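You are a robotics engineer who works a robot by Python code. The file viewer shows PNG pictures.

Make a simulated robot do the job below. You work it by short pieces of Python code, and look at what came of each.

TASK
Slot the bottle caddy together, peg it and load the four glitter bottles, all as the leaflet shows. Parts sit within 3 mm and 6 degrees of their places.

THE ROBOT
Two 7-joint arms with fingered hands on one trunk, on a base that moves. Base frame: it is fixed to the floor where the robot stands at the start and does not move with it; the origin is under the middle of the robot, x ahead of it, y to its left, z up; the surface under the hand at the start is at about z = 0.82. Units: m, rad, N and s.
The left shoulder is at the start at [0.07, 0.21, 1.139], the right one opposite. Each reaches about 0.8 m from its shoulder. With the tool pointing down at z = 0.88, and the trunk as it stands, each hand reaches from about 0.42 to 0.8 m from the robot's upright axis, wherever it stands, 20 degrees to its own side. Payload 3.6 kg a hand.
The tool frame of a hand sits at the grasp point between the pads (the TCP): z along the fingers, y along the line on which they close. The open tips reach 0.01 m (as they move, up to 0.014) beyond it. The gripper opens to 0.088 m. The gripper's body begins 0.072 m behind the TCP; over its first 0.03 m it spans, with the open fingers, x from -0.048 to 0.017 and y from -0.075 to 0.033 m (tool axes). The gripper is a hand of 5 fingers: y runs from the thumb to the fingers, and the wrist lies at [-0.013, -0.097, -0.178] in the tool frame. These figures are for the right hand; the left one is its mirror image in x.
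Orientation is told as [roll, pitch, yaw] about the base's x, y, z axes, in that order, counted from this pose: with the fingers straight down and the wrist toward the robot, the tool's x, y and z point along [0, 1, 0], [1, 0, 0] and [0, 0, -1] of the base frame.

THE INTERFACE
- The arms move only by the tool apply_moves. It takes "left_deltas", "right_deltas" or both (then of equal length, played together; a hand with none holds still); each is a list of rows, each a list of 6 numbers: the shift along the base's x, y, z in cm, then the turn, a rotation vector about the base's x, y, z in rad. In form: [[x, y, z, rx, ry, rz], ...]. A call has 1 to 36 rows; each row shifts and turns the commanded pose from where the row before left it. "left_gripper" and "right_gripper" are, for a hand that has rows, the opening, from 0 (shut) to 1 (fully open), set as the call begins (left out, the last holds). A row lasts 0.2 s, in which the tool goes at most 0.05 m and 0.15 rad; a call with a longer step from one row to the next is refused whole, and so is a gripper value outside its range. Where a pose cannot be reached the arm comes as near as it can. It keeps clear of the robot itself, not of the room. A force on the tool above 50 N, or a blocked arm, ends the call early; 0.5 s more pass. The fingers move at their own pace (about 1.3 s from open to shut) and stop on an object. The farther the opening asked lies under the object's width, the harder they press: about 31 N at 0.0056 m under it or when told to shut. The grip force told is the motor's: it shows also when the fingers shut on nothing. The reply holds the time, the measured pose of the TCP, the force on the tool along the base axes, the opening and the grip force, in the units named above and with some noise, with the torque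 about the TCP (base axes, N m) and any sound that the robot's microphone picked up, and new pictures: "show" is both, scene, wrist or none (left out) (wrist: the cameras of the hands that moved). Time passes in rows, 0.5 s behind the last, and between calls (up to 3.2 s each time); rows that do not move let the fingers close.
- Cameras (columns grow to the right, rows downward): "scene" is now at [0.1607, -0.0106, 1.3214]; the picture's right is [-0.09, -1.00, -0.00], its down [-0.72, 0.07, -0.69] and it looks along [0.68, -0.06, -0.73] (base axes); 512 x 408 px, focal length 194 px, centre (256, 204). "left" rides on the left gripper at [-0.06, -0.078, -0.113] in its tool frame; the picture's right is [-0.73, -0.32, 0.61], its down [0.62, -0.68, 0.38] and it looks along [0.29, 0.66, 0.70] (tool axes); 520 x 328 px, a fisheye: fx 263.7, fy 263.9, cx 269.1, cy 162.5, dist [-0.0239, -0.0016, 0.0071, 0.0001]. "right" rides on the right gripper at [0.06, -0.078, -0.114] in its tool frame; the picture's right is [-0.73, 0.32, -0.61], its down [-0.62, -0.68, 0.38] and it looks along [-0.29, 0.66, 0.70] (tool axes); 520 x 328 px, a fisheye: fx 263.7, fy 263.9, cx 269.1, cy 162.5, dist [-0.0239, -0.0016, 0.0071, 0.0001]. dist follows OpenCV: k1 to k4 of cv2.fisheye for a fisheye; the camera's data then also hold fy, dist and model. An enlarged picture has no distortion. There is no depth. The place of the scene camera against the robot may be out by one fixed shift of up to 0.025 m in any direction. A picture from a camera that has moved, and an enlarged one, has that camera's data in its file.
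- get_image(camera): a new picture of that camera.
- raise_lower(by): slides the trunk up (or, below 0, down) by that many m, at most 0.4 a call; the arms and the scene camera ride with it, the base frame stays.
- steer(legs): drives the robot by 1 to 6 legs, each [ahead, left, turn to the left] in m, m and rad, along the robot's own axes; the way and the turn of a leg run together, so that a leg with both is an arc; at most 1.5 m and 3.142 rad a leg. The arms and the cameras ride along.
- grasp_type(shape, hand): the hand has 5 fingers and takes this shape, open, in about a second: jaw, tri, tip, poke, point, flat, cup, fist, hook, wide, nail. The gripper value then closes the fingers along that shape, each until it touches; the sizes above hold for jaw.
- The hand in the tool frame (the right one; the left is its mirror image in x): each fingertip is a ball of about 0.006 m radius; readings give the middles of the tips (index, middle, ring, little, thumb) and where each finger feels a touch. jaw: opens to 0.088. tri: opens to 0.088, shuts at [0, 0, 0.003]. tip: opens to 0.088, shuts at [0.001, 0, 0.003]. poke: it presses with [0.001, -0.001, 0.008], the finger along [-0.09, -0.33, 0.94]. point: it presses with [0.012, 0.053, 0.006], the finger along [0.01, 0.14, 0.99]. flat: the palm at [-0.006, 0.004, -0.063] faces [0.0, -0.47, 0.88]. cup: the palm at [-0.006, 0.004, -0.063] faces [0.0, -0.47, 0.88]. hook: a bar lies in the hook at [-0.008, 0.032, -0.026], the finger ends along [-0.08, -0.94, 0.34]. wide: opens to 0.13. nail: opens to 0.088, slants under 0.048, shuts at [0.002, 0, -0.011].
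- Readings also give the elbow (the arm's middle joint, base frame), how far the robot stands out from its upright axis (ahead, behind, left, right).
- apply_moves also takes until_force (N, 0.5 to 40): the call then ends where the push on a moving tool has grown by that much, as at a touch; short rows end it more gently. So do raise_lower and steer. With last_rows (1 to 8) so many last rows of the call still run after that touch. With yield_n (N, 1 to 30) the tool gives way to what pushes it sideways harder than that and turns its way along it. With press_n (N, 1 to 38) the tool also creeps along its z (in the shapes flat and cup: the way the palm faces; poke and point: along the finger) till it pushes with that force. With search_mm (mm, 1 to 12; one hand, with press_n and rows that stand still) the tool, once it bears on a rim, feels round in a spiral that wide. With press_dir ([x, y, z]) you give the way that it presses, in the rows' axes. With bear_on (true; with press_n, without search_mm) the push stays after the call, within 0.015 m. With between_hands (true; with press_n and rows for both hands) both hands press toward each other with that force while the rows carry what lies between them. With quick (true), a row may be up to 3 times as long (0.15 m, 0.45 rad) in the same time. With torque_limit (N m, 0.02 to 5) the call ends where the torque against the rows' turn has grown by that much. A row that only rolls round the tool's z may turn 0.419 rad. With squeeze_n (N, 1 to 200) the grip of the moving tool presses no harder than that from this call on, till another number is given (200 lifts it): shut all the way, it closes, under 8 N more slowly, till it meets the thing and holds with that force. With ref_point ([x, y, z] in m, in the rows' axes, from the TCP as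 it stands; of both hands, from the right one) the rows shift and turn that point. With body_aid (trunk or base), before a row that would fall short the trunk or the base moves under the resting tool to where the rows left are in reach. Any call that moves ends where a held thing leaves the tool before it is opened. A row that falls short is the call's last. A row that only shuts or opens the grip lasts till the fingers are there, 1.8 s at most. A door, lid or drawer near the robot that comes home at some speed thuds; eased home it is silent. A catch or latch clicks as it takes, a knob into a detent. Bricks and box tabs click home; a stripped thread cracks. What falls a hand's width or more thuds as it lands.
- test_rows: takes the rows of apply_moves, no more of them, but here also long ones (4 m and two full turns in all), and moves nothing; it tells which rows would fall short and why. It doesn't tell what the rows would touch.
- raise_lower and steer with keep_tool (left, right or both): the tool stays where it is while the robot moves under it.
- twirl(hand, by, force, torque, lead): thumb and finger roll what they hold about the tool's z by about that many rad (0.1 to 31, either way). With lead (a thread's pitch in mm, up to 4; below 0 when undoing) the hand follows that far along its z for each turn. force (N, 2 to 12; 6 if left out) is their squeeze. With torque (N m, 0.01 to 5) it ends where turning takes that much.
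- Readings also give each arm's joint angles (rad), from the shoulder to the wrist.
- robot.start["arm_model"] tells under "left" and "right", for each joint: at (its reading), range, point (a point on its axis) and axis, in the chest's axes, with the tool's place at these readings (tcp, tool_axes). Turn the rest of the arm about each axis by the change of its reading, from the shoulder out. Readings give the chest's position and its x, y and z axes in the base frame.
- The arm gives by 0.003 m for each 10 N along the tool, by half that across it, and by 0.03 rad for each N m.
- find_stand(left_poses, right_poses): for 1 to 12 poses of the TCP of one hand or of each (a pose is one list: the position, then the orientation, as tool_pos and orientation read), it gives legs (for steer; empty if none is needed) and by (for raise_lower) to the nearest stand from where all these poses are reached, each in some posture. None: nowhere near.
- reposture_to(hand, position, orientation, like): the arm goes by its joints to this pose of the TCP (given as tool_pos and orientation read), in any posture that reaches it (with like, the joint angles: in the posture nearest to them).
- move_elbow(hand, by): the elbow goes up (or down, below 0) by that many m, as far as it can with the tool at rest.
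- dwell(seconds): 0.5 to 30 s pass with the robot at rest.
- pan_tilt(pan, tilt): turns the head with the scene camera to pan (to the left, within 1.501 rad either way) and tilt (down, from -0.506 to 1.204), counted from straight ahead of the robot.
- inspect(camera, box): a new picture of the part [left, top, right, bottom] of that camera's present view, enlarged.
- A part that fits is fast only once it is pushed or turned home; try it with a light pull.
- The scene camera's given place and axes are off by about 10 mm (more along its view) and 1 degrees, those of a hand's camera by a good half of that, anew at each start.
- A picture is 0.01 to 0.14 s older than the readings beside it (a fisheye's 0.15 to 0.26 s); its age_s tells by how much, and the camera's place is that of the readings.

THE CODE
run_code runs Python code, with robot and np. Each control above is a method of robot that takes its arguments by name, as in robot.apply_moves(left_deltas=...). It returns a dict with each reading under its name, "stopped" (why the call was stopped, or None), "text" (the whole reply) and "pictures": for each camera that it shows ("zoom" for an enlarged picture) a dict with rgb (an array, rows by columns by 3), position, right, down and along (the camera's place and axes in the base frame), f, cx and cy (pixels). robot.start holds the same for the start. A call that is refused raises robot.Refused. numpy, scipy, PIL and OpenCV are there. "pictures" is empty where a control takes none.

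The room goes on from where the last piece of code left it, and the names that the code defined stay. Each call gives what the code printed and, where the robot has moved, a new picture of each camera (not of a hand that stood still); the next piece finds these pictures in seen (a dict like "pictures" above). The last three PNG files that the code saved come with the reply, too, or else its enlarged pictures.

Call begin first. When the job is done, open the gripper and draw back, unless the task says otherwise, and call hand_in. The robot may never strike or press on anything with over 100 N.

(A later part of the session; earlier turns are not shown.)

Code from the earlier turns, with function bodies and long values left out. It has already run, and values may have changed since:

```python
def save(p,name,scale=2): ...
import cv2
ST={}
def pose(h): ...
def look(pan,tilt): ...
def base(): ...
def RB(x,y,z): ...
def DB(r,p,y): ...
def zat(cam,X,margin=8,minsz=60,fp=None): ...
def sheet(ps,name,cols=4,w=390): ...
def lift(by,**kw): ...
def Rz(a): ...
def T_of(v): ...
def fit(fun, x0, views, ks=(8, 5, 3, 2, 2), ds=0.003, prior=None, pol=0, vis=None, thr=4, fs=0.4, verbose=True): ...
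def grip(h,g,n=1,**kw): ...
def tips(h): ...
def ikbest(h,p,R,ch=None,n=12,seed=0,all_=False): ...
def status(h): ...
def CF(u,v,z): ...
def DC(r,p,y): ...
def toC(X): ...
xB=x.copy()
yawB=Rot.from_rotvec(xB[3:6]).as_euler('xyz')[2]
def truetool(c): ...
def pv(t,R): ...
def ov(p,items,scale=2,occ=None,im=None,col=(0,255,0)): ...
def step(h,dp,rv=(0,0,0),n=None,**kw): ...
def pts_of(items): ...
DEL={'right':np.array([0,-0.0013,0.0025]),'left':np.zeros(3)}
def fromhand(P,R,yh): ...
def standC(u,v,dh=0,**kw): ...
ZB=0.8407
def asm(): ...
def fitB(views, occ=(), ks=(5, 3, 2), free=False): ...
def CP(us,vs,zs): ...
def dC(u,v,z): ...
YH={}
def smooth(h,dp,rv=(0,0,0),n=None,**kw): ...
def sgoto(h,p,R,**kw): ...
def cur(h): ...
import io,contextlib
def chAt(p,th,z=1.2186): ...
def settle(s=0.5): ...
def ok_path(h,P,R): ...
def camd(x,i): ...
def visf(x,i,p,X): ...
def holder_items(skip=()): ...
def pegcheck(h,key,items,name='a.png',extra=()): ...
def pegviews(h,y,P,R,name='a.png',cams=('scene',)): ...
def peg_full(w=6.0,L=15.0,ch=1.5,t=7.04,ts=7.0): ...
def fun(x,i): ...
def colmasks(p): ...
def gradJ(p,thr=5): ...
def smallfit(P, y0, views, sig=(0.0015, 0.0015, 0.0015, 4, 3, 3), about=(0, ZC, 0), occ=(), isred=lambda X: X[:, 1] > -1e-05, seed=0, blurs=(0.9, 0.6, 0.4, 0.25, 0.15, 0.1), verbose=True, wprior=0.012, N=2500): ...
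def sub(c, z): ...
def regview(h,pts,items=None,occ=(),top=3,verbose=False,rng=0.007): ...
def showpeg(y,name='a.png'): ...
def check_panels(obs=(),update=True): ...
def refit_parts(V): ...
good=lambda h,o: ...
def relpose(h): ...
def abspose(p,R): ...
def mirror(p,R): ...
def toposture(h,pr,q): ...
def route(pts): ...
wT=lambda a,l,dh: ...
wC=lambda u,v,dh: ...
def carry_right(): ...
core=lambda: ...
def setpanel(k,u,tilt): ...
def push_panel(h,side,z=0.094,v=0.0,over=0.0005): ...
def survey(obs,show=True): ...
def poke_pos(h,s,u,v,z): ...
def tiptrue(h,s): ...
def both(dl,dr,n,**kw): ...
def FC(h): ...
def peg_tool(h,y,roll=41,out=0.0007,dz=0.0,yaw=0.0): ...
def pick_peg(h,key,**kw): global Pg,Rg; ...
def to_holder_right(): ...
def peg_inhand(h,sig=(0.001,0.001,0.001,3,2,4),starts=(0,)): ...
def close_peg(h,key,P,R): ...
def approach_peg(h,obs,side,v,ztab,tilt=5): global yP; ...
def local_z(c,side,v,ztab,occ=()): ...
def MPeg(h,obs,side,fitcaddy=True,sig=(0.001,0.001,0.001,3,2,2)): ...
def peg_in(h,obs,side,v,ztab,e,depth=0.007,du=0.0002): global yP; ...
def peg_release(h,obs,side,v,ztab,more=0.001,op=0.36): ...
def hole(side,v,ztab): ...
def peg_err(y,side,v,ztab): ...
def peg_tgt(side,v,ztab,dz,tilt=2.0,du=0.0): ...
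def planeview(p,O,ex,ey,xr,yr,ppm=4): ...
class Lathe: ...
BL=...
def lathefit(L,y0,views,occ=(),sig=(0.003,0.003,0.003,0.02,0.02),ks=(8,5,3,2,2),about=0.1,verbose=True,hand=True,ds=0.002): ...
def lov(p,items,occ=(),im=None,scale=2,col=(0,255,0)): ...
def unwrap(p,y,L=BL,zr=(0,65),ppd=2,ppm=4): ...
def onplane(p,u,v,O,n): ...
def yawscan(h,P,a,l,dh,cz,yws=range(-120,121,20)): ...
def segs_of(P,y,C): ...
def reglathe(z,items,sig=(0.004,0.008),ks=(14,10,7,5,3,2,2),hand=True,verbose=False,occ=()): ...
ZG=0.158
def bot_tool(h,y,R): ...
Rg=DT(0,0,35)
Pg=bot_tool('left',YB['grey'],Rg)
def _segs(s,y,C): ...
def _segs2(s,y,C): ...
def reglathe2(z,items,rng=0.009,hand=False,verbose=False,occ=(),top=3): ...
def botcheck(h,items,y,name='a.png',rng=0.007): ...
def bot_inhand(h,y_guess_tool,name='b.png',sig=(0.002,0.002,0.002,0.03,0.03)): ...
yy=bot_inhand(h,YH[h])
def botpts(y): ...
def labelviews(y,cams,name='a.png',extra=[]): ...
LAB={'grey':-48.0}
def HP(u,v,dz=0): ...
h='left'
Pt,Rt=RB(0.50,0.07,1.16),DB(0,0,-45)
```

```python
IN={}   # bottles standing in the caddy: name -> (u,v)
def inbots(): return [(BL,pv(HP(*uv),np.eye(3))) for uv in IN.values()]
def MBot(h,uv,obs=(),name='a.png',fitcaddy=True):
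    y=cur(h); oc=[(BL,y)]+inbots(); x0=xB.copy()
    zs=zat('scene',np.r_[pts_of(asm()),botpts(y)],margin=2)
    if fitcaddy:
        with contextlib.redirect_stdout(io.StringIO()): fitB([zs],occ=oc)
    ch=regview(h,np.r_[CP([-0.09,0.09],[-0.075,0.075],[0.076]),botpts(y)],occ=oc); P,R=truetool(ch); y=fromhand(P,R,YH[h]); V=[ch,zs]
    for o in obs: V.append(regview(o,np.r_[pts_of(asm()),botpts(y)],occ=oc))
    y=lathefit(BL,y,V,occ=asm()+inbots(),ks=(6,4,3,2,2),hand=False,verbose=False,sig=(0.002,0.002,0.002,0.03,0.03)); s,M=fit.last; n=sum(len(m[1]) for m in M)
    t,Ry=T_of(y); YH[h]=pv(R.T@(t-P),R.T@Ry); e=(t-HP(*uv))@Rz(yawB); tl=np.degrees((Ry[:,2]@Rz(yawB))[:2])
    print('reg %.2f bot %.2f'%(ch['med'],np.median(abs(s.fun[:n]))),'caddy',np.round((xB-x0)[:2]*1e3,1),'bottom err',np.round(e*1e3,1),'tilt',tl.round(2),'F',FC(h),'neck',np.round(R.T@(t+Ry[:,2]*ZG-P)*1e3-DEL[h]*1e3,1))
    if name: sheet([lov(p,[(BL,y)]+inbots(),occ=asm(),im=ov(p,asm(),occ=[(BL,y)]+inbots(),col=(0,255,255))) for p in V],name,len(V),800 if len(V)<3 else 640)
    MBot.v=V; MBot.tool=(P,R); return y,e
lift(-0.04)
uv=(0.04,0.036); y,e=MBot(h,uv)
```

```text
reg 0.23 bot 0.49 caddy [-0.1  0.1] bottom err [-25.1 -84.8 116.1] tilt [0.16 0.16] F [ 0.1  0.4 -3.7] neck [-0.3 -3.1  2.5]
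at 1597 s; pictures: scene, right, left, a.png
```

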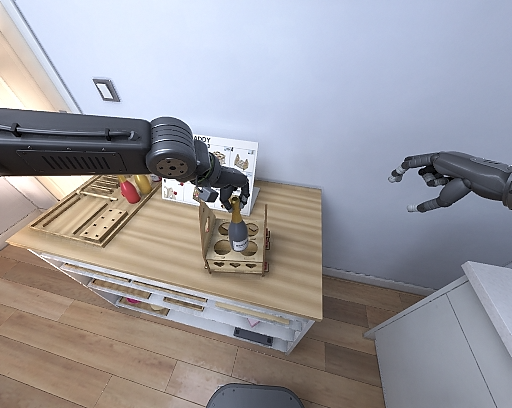

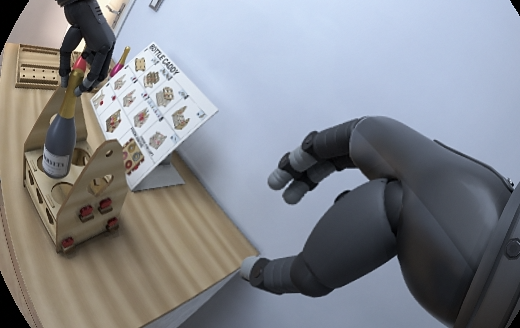

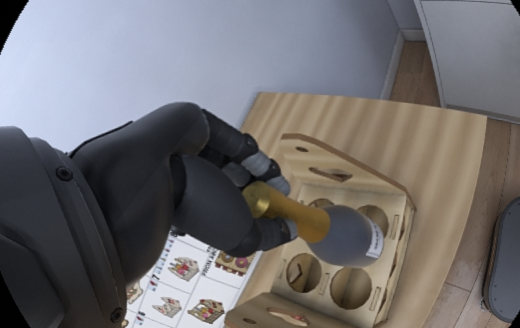

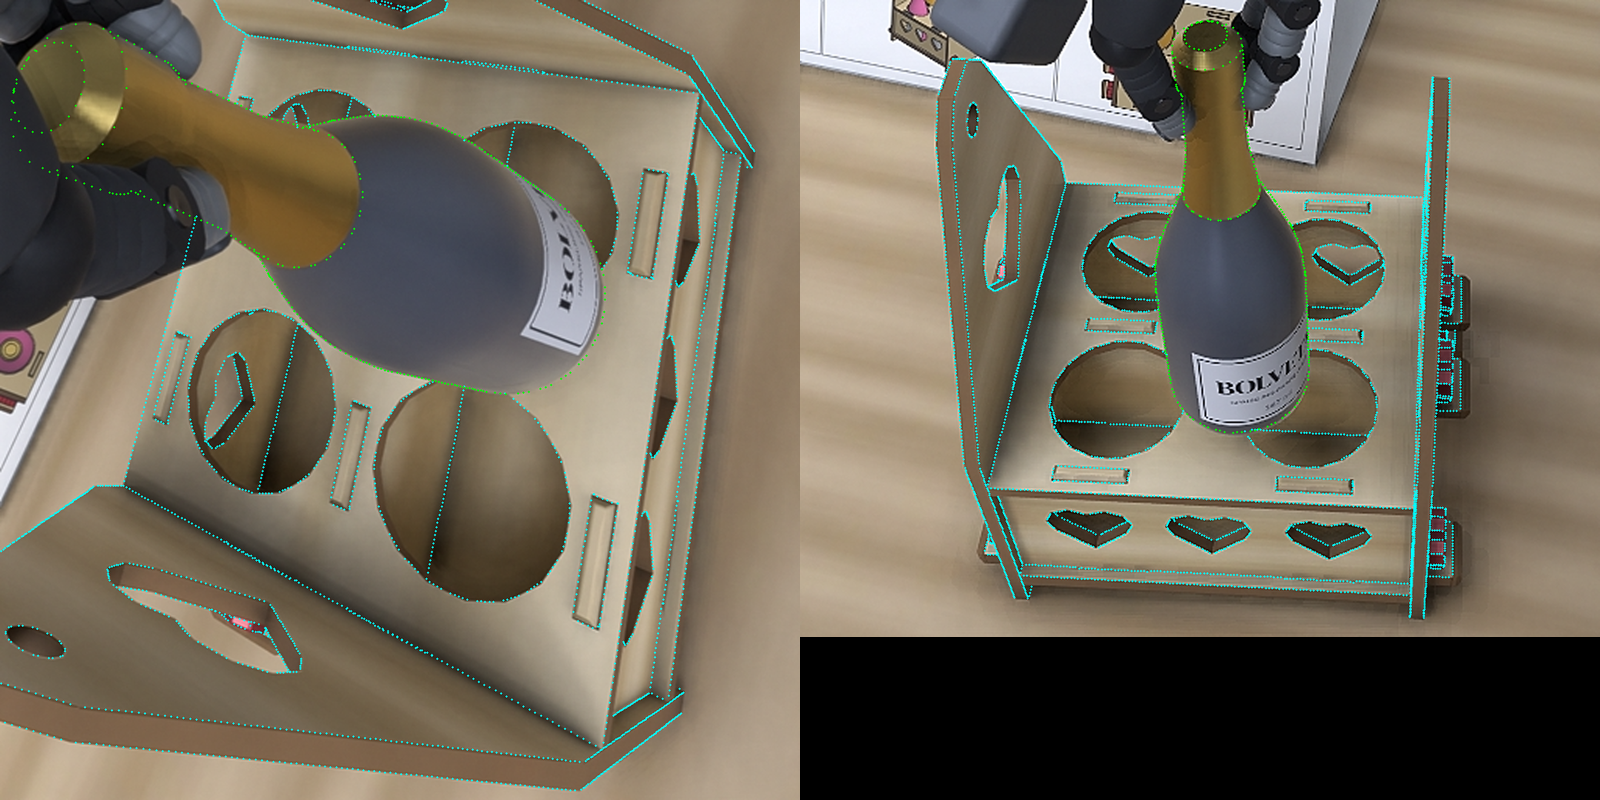

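```python
def over_hole(h,uv,e,z=0.084):
    smooth(h,-dC(e[0],e[1],e[2]-z-0.008),n=14); settle(0.7); y,e=MBot(h,uv,name=None)
    for k in range(4):
        smooth(h,-dC(e[0],e[1],e[2]-z),n=4); settle(0.7); y,e=MBot(h,uv,fitcaddy=False)
        if np.hypot(e[0],e[1])<0.0008: break
    return y,e
y,e=over_hole(h,uv,e)
```

```text
reg 0.21 bot 0.49 caddy [ 0. -0.] bottom err [ 1.6 -0.4 91.3] tilt [-0.29  0.13] F [-0.1 -0.1 -3.3] neck [-0.2 -2.7  2.9]
reg 0.21 bot 0.53 caddy [0. 0.] bottom err [-2.4 -0.4 83.5] tilt [0.67 0.47] F [ 0.1  0.1 -3.5] neck [-0.4 -2.5  2.9]
reg 0.22 bot 0.42 caddy [0. 0.] bottom err [-0.3  0.1 83.6] tilt [0.53 0.46] F [-0.1 -0.  -3.1] neck [ 0.1 -2.5  3. ]
at 1605 s; pictures: scene, left, a.png
```

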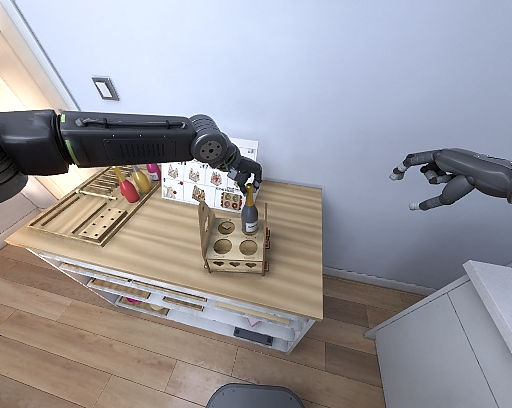

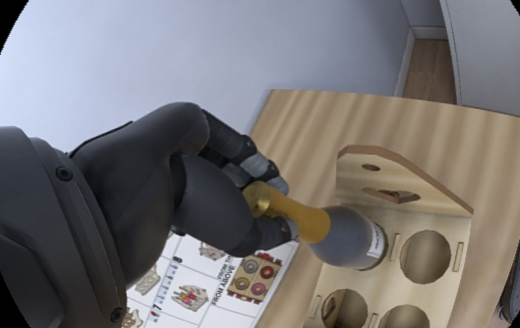

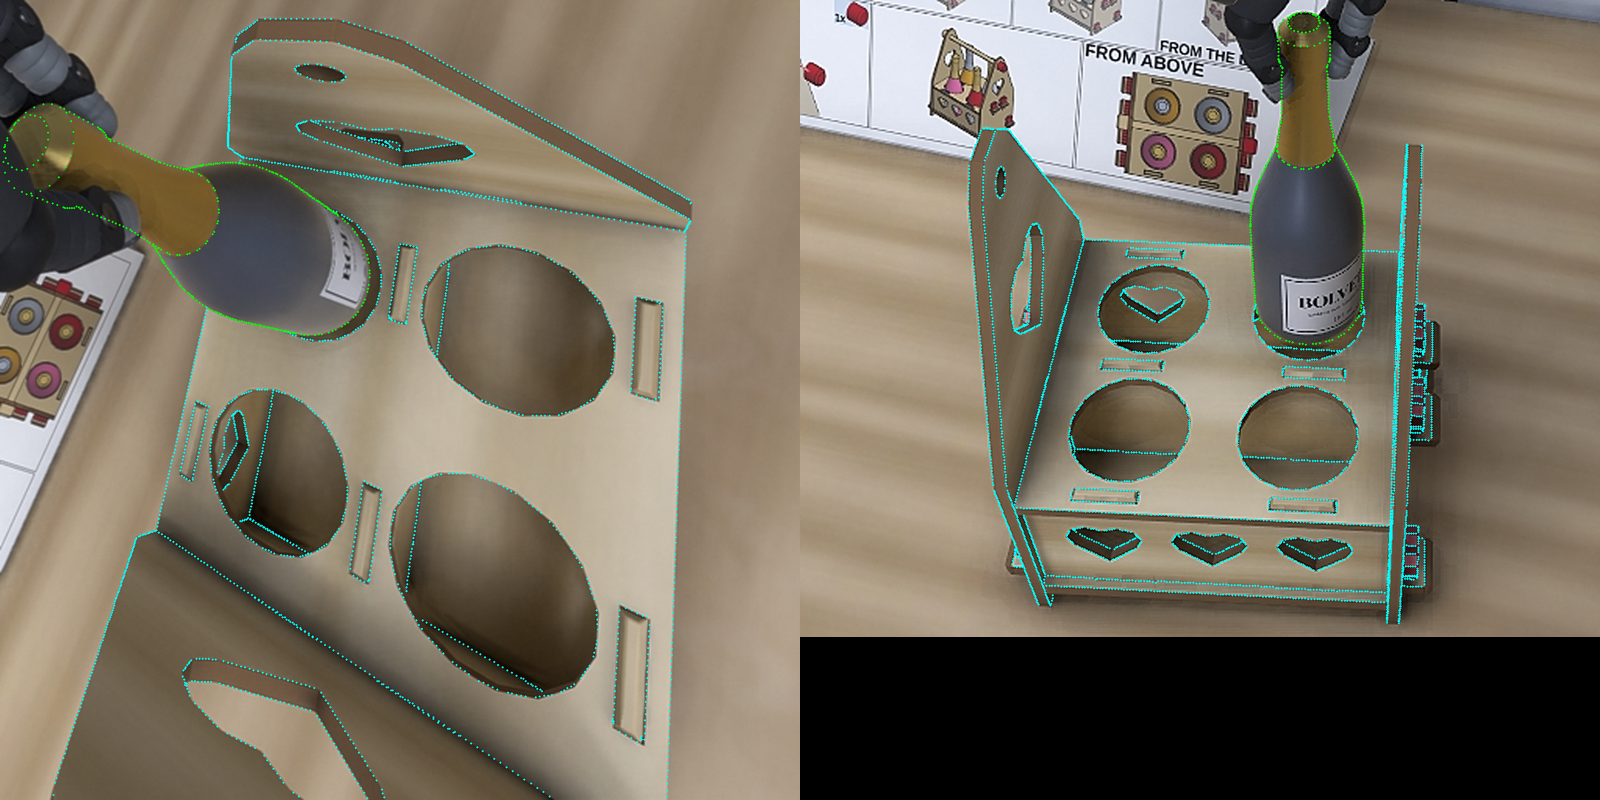

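```python
r=lift(-0.04,until_force=2.5); print(r['stopped']); settle(0.6); y,e=MBot(h,uv,obs=['right'])
```

```text
None
reg 0.22 bot 0.40 caddy [ 0. -0.] bottom err [-0.5 -0.7 44.3] tilt [0.48 0.69] F [ 0.1  0.  -3.3] neck [ 0.3 -2.7  3.1]
at 1608 s; pictures: scene, right, left, a.png
```

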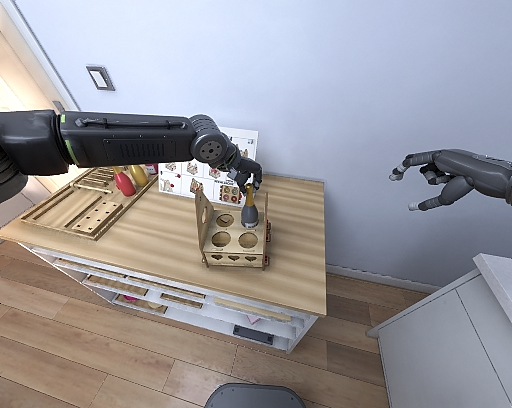

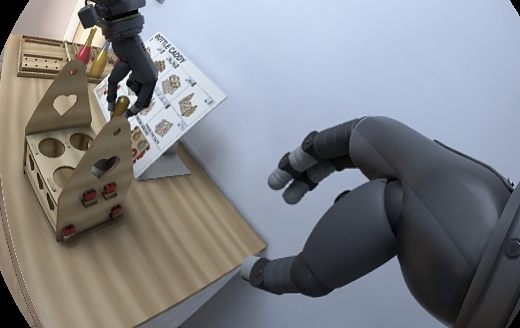

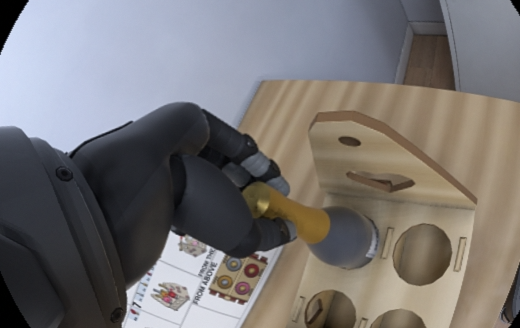

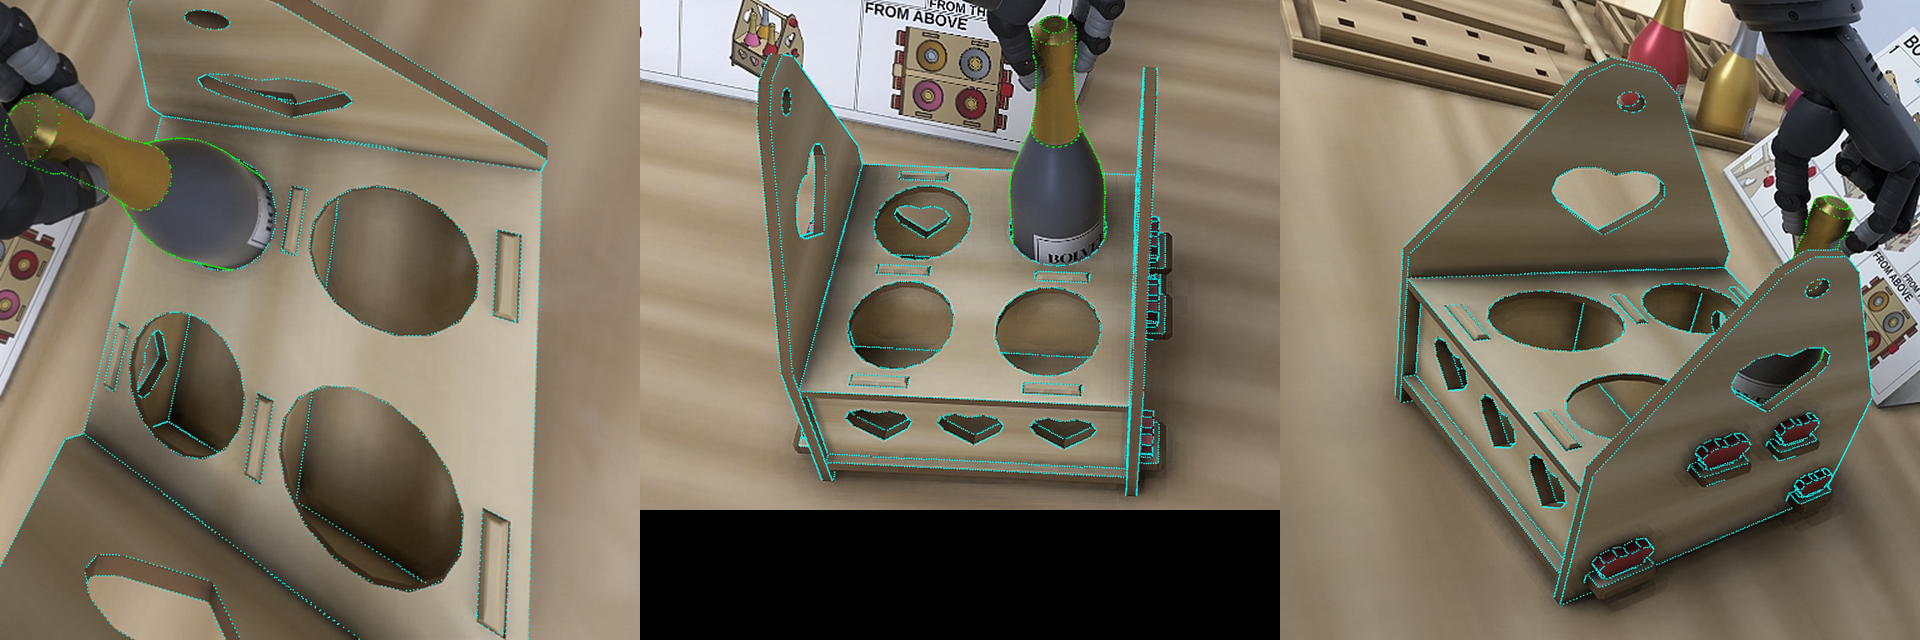

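```python
def set_down(h,uv,e):
    if e[2]>0.006:
        r=lift(-(e[2]-0.003),until_force=2.5); assert not r['stopped'],r['stopped']
    settle(0.6); y,e=MBot(h,uv,name=None)
    for k in range(5):
        r=step(h,[0,0,-(max(e[2],0)+0.0005 if k==0 else 0.0008)],n=4 if k==0 else 2,until_force=2.5); settle(0.6); print(r['stopped'],FC(h))
        if FC(h)[2]>-1.2: break
    return MBot(h,uv,fitcaddy=False)
y,e=set_down(h,uv,e)
sheet([zat('scene',np.array([pose(h)[0]+d for d in([0,0,0.09],[0,0,-0.06])]),margin=12),zat('right',np.array([pose(h)[0]+d for d in([0,0,0.09],[0,0,-0.06])]),margin=12)],'b.png',2,700)
```

```text
reg 0.24 bot 0.43 caddy [ 0.1 -0.1] bottom err [ 0.4 -0.1  3.4] tilt [0.26 0.51] F [ 0.1  0.1 -3.6] neck [ 0.1 -2.5  2.9]
  >> stopped in row 4 (left hand): the force on the tool changed by as much as was asked
stopped in row 4 (left hand): the force on the tool changed by as much as was asked; the commanded pose now lies on the row's line, as far along as the tool got [-0.2 -0.1 -2.9]
None [-0.4 -0.4 -1.9]
None [-0.4  0.   0.5]
reg 0.24 bot 0.42 caddy [0. 0.] bottom err [0.3 1.3 0.9] tilt [ 0.21 -0.07] F [-0.4  0.   0.5] neck [ 0.2 -2.8  2.2]
at 1617 s; pictures: scene, right, left, a.png, b.png
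```

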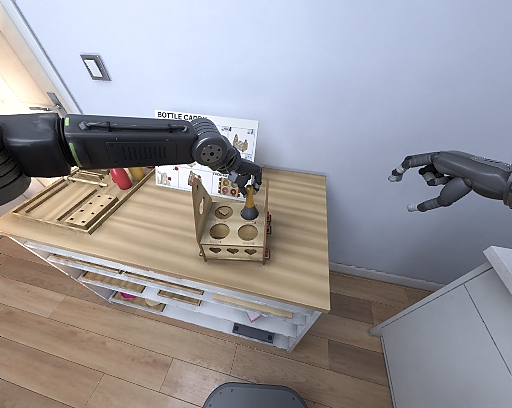

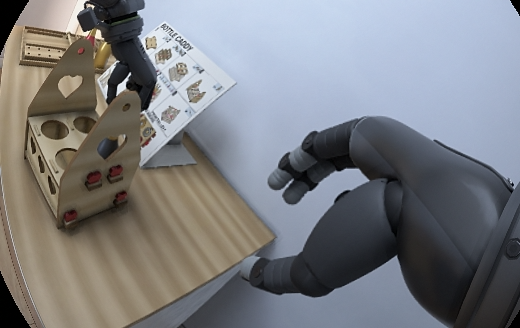

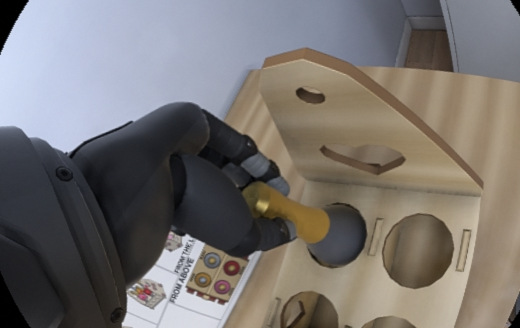

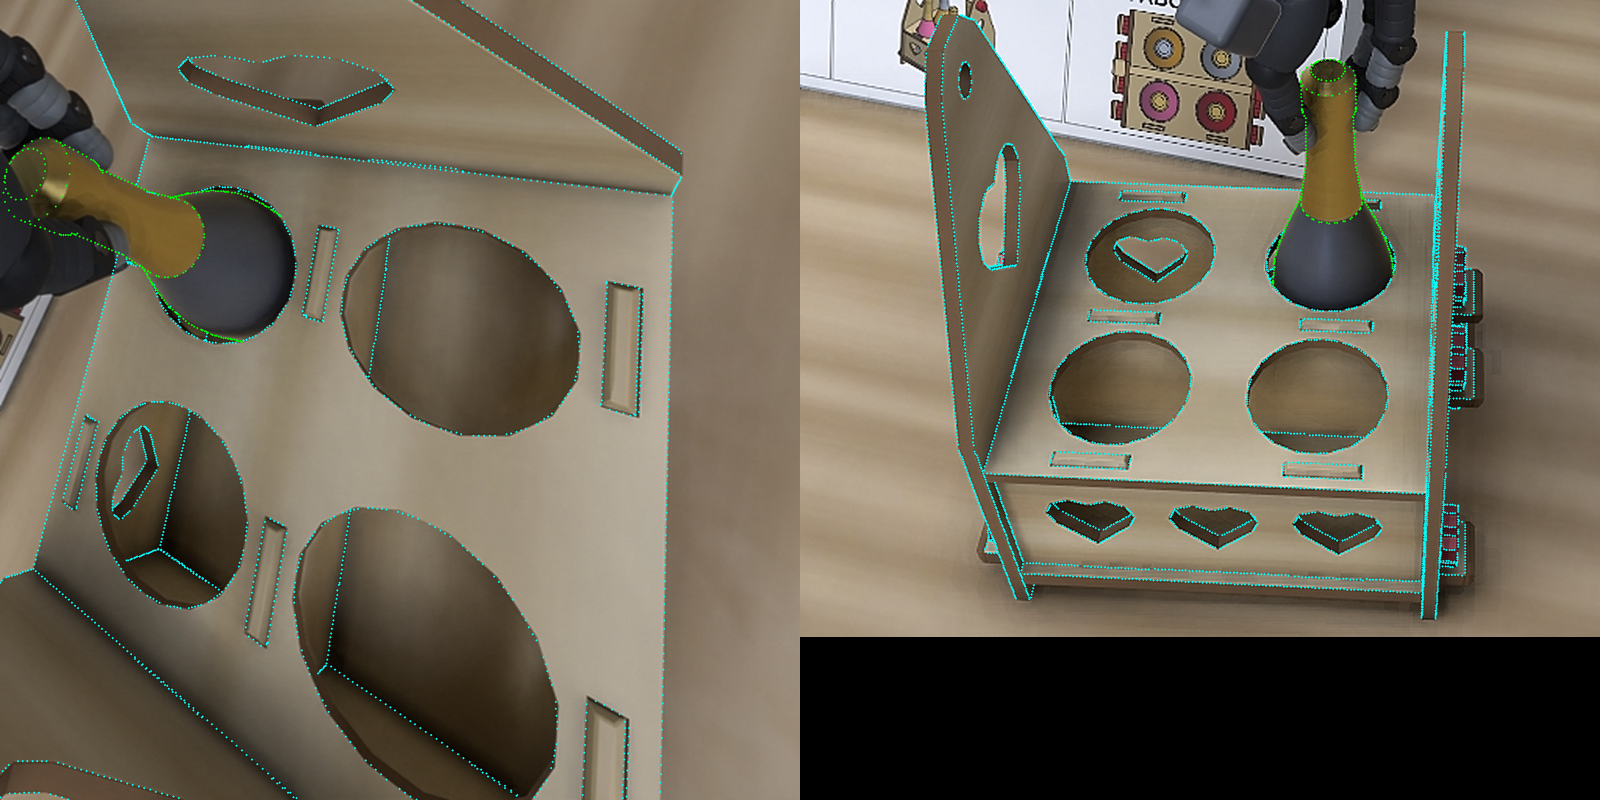

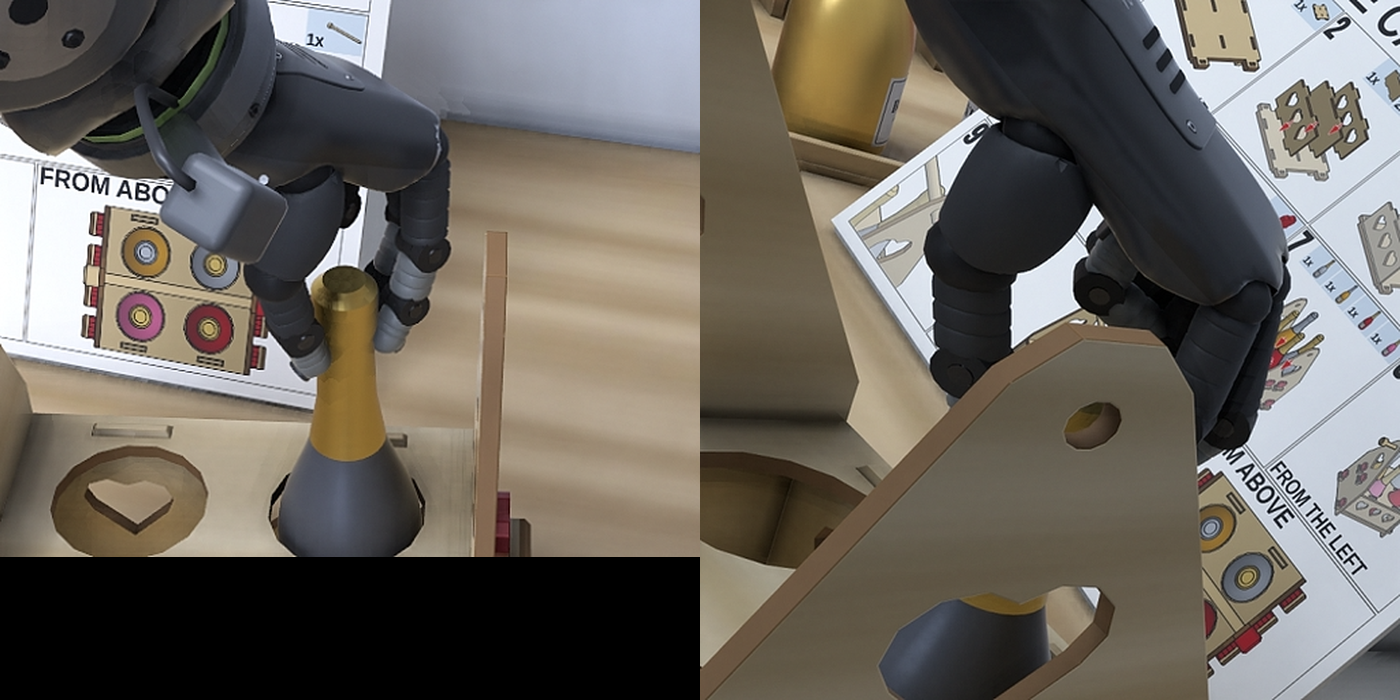

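```python
def label_err(y,k):
    R=T_of(y)[1]; a=np.degrees(np.arctan2(R[1,0],R[0,0]))+LAB[k]-(np.degrees(yawB)-90); return (a+180)%360-180
def turn_about_neck(h,deg,n=None,neck=(0,-0.0026,0.003),**kw):
    P,R=pose(h); ref=R@(np.array(neck)+DEL[h]); n=n or max(3,int(np.ceil(abs(deg)/3.5)))
    return smooth(h,[0,0,0],[0,0,np.radians(deg)],n=n,ref_point=[float(x) for x in ref],**kw)
def recentre(h,y,tol=0.0009,items=None):
    # open hand round a standing bottle y: measure and centre
    global Pg,Rg
    for k in range(4):
        settle(0.6); ch=regview(h,np.r_[CP([-0.09,0.09],[-0.075,0.075],[0.076]),botpts(y)],occ=[(BL,y)]+inbots()); P,R=truetool(ch)
        zs=zat('scene',botpts(y),margin=6); y=lathefit(BL,y,[ch,zs],occ=asm()+inbots(),ks=(5,3,2,2),hand=False,verbose=False,sig=(0.002,0.002,0.0003,0.001,0.001))
        Pg=T_of(y)[0]+[0,0,ZG]-R@(np.array([0,-0.002,0.003])+DEL[h]); print('reg %.2f'%ch['med'],'hand err',np.round((P-Pg)@Rz(yawB)*1e3,1),'bottle',np.round(toC(T_of(y)[0])[:2]*1e3,1),'F',FC(h))
        if np.linalg.norm((P-Pg)[:2])<tol and abs((P-Pg)[2])<0.0015: break
        step(h,Pg-P,n=2)
    YH[h]=pv(R.T@(T_of(y)[0]-P),R.T@T_of(y)[1]); return y
def upright(y,z=None):
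    t,R=T_of(y); a=np.arctan2(R[1,0],R[0,0]); return pv(np.r_[t[:2],t[2] if z is None else z],Rz(a))
print('label',label_err(y,'grey')); y=upright(y,ZB); le=label_err(y,'grey')
grip(h,0.3,n=2); grip(h,0.45,n=2); settle(0.5); status(h)
r=turn_about_neck(h,le+3,until_force=3); print(r['stopped'])
y=recentre(h,y)
```

```text
label 43.6045120461755
left pos [ 0.7446 -0.5399  1.0038] ori [ -0.1  -0.1 -24.6] F [-0.35, 0.07, -0.06] T [0.0, 0.0, -0.02] gap 0.0344 grip 0.0 touch None
None
reg 0.31 hand err [ 2.1  2.2 -1.3] bottle [40.2 37.4] F [0.1 0.  0.1]
reg 0.30 hand err [ 0.3  0.1 -0.3] bottle [40.2 37.3] F [ 0.  -0.1  0.3]
at 1630 s; pictures: scene, left, 3133_zoom.png, 3137_zoom.png, 3139_zoom.png
```

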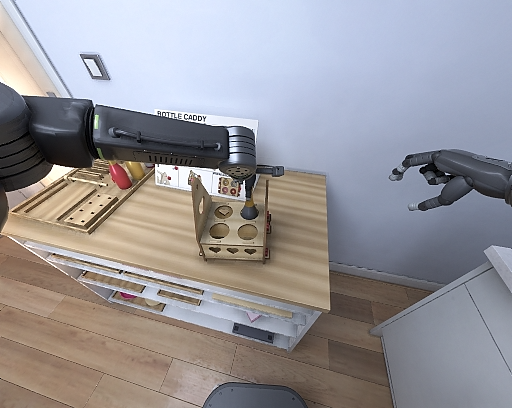

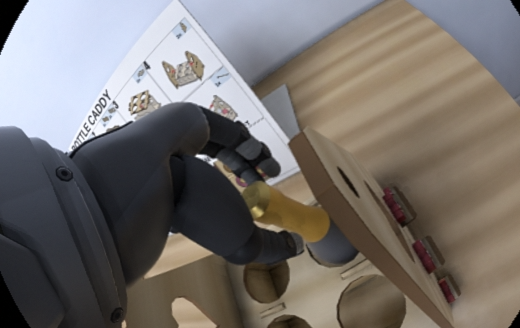

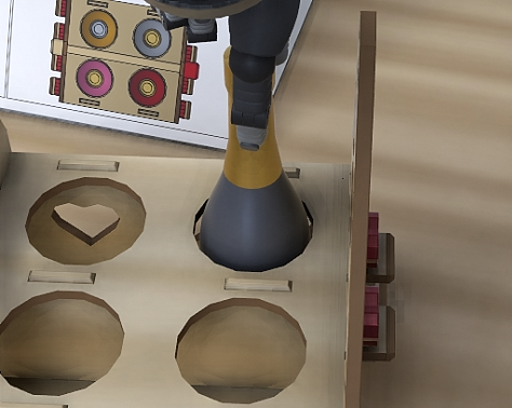

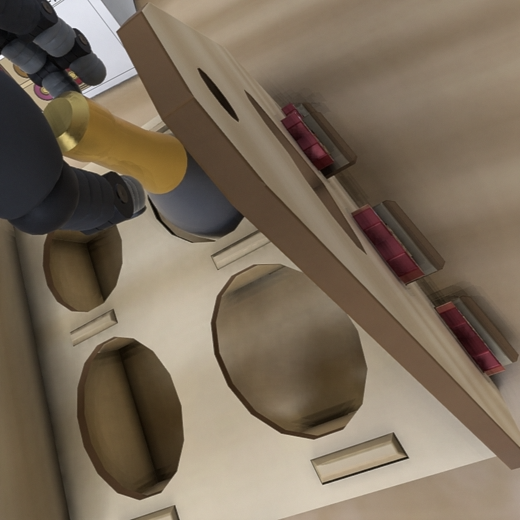

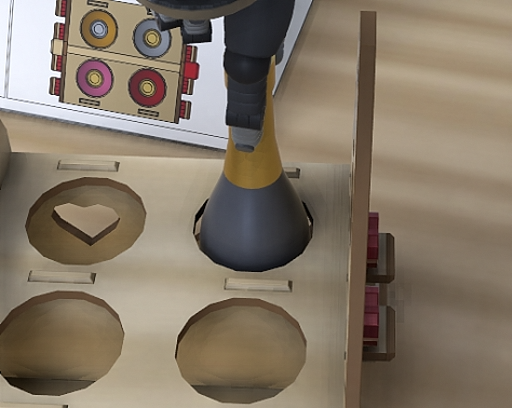

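```python
def grab(h):
    grip(h,0.3,n=2,squeeze_n=6); grip(h,0.0,n=3,squeeze_n=6); grip(h,0.0,n=3,squeeze_n=12); settle(0.5); status(h); assert 0.007<ST[h+'_finger_gap']<0.016
def label_angle(y,cams=('scene',),name='b.png'):
    # angle of the label's middle in the bottle's frame, by matching the unwrapped label with the stored one
    out=[]; ims=[]; t,R=T_of(y)
    for cam in cams:
        src=[p for p in MBot.v if p['cam']==cam][0]
        z=zat(cam,np.array([t+R@d for d in([0,0,0.07],[0.03,0.03,0],[-0.03,-0.03,0],[0.03,-0.03,0],[-0.03,0.03,0])]),margin=2,minsz=40)
        ims.append(unwrap(sub(src,z) if 'src' in src else z,y,ppd=4,ppm=4))
    save(np.concatenate(ims),name,1); return ims
grab(h); lift(0.006); settle(0.5); print(FC(h))
r=turn_about_neck(h,-le,n=16); settle(0.5); y,e=MBot(h,uv,name=None)
if np.hypot(e[0],e[1])>0.001: step(h,-dC(e[0],e[1],0),n=2)
lift(0.05); settle(0.7); y,e=MBot(h,uv); print('label',label_err(y,'grey')); ims=label_angle(y,('scene','left'))
```

```text
left pos [ 0.7462 -0.5383  1.0037] ori [-0.1 -0.1 22.1] F [-0.1, 0.02, 0.14] T [-0.02, -0.04, 0.02] gap 0.0141 grip 12.3 touch [[-0.0064, 0.0085, 0.0034], [0.0053, 0.0087, 0.0029], None, None, [0.0007, -0.0106, 0.002]]
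[ 0.1  0.3 -3.4]
reg 0.25 bot 0.49 caddy [0.1 0. ] bottom err [-1.2 -0.1  6.7] tilt [0.48 0.25] F [ 0.1  0.2 -3.2] neck [ 0.6 -0.2  2.9]
reg 0.25 bot 0.38 caddy [-0. -0.] bottom err [ 0.1  0.1 55.6] tilt [0.16 0.95] F [-0.  -0.  -3.4] neck [1.7 0.5 3.8]
label 0.23641846444792236
at 1642 s; pictures: scene, right, left, a.png, b.png
```

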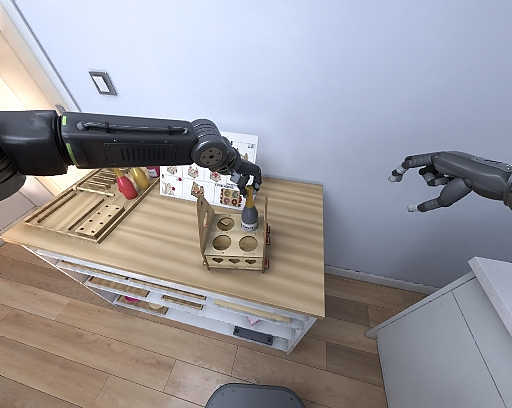

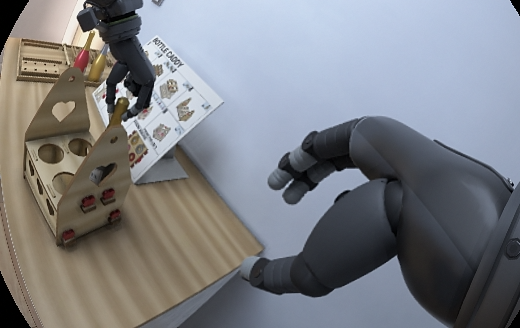

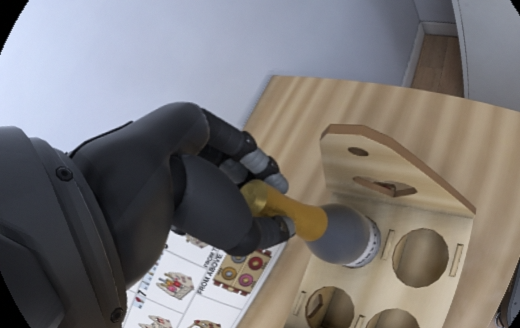

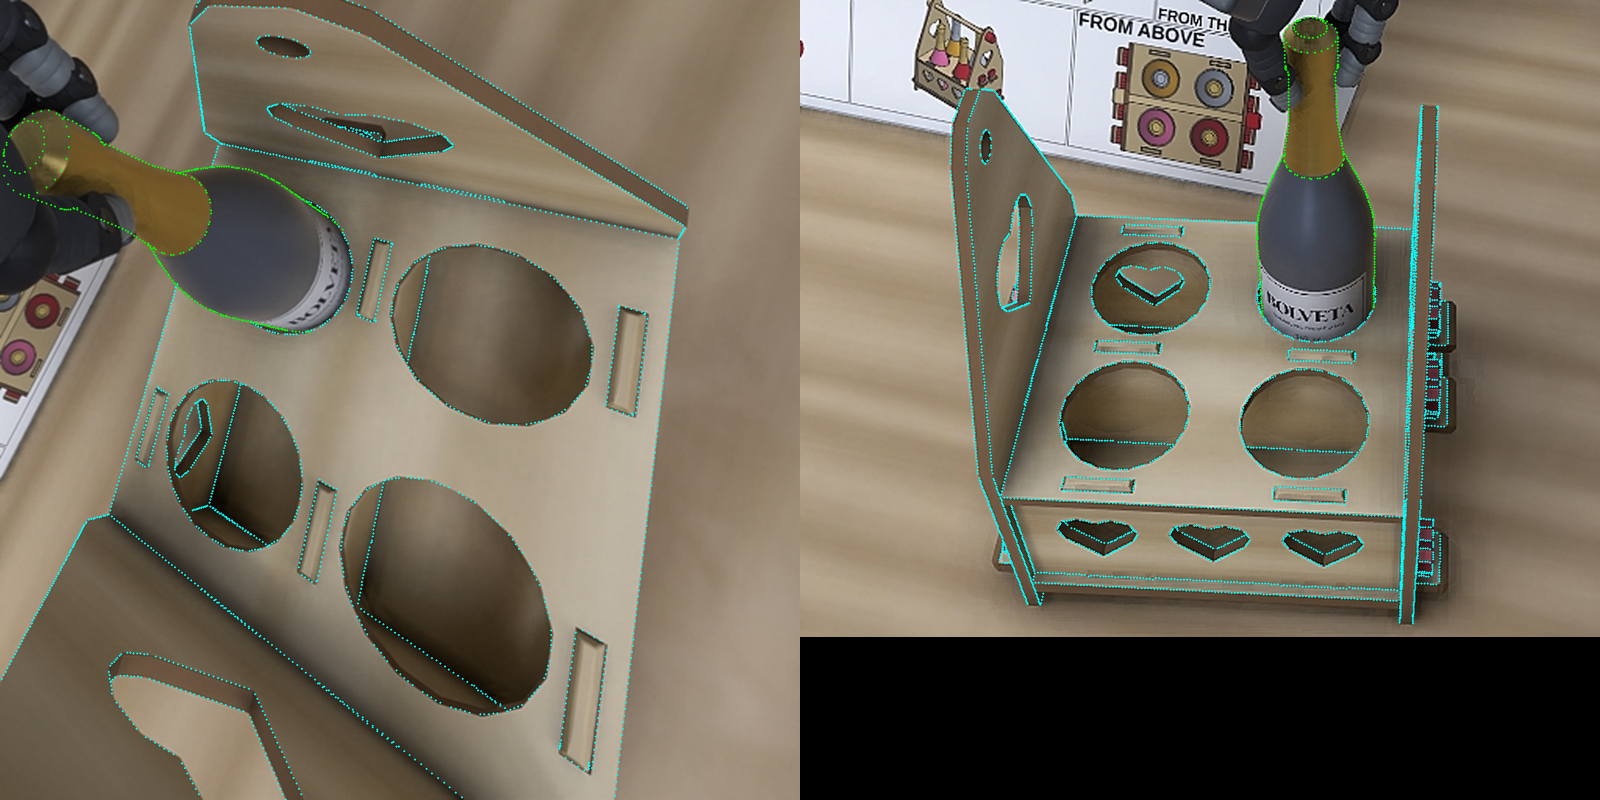

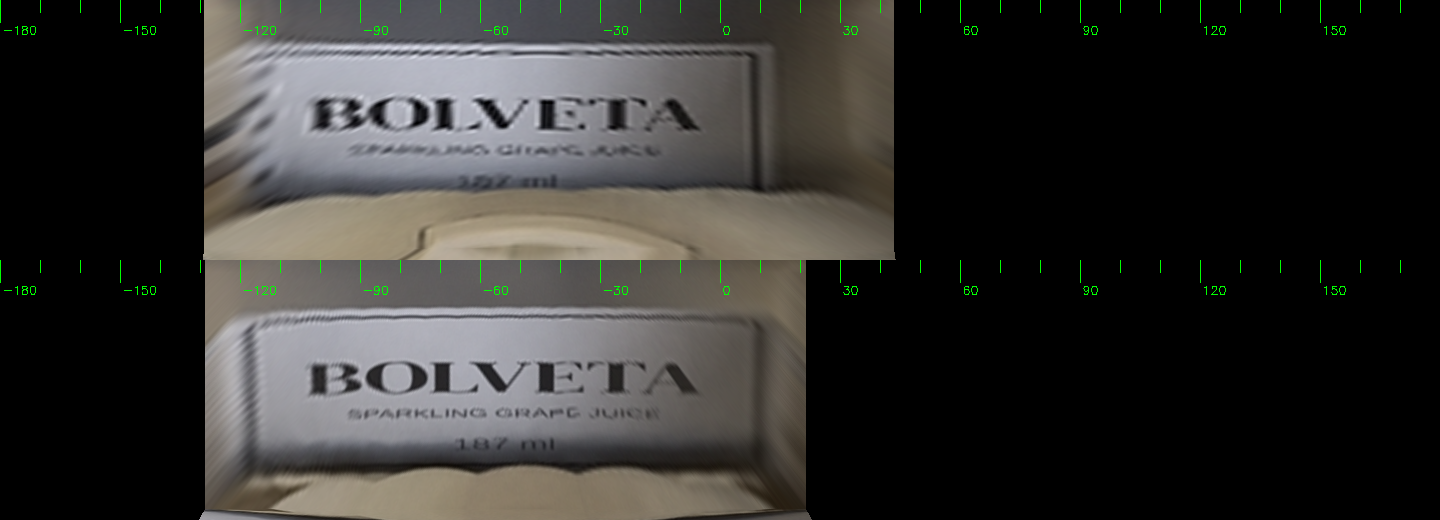

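```python
TPL=cv2.cvtColor(ims[1][95:165,505-170:505+170],cv2.COLOR_RGB2GRAY).astype(np.float32)
def match_label(im):
    g=cv2.cvtColor(np.concatenate([im[:,-200:],im,im[:,:200]],1),cv2.COLOR_RGB2GRAY).astype(np.float32)[70:190]
    hp=lambda a:cv2.GaussianBlur(a,(0,0),1.5)-cv2.GaussianBlur(a,(0,0),10)
    r=cv2.matchTemplate(hp(g),hp(TPL),cv2.TM_CCOEFF_NORMED); j=np.unravel_index(r.argmax(),r.shape); return round((j[1]+170-200)/4-180,1),round(float(r.max()),2)
print([match_label(i) for i in ims]); LAB['grey']=-53.7
le=label_err(y,'grey'); print(le); turn_about_neck(h,-le,n=4,neck=(0,0,0.003)); settle(0.6); y,e=MBot(h,uv,name=None); ims=label_angle(y,('scene','left')); m=[match_label(i) for i in ims]; LAB['grey']=np.mean([a for a,s in m]); print(m,'label',label_err(y,'grey'))
tl=(T_of(y)[1][:,2]@Rz(yawB))[:2]; d=e[:2]+0.6*tl*ZG
if np.linalg.norm(d)>0.001: step(h,-dC(d[0],d[1],0),n=2); settle(0.6); y,e=MBot(h,uv,name=None)
y,e=set_down(h,uv,e); print('label',label_err(y,'grey'))
```

```text
[(np.float64(-53.2), 0.95), (np.float64(-53.8), 0.99)]
-5.463581535552066
reg 0.26 bot 0.35 caddy [-0. -0.] bottom err [ 0.9  0.1 55.7] tilt [0.19 1.03] F [-0.3  0.2 -3.8] neck [1.7 0.5 3.9]
[(np.float64(-53.8), 0.96), (np.float64(-53.8), 0.99)] label -0.5518796574878309
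reg 0.25 bot 0.40 caddy [0.  0.1] bottom err [-0.6 -2.1 55.8] tilt [0.12 1.17] F [ 0.1 -0.2 -3.6] neck [1.8 0.6 3.9]
reg 0.26 bot 0.48 caddy [ 0.1 -0.1] bottom err [-0.3 -1.3  4.8] tilt [ 0.09 -0.32] F [-0.1  0.  -3. ] neck [-0.1 -1.3  1.8]
  >> stopped in row 4 (left hand): the force on the tool changed by as much as was asked
stopped in row 4 (left hand): the force on the tool changed by as much as was asked; the commanded pose now lies on the row's line, as far along as the tool got [-0.3 -0.5 -3.4]
None [-0.3  0.2 -1.7]
None [-0.4  0.4  0.8]
reg 0.27 bot 0.50 caddy [0. 0.] bottom err [-1.3  1.   1.6] tilt [ 0.43 -0.93] F [-0.4  0.4  0.8] neck [ 0.7 -0.9  1.5]
label -0.47234965264516404
at 1654 s; pictures: scene, right, left, b.png, a.png
```

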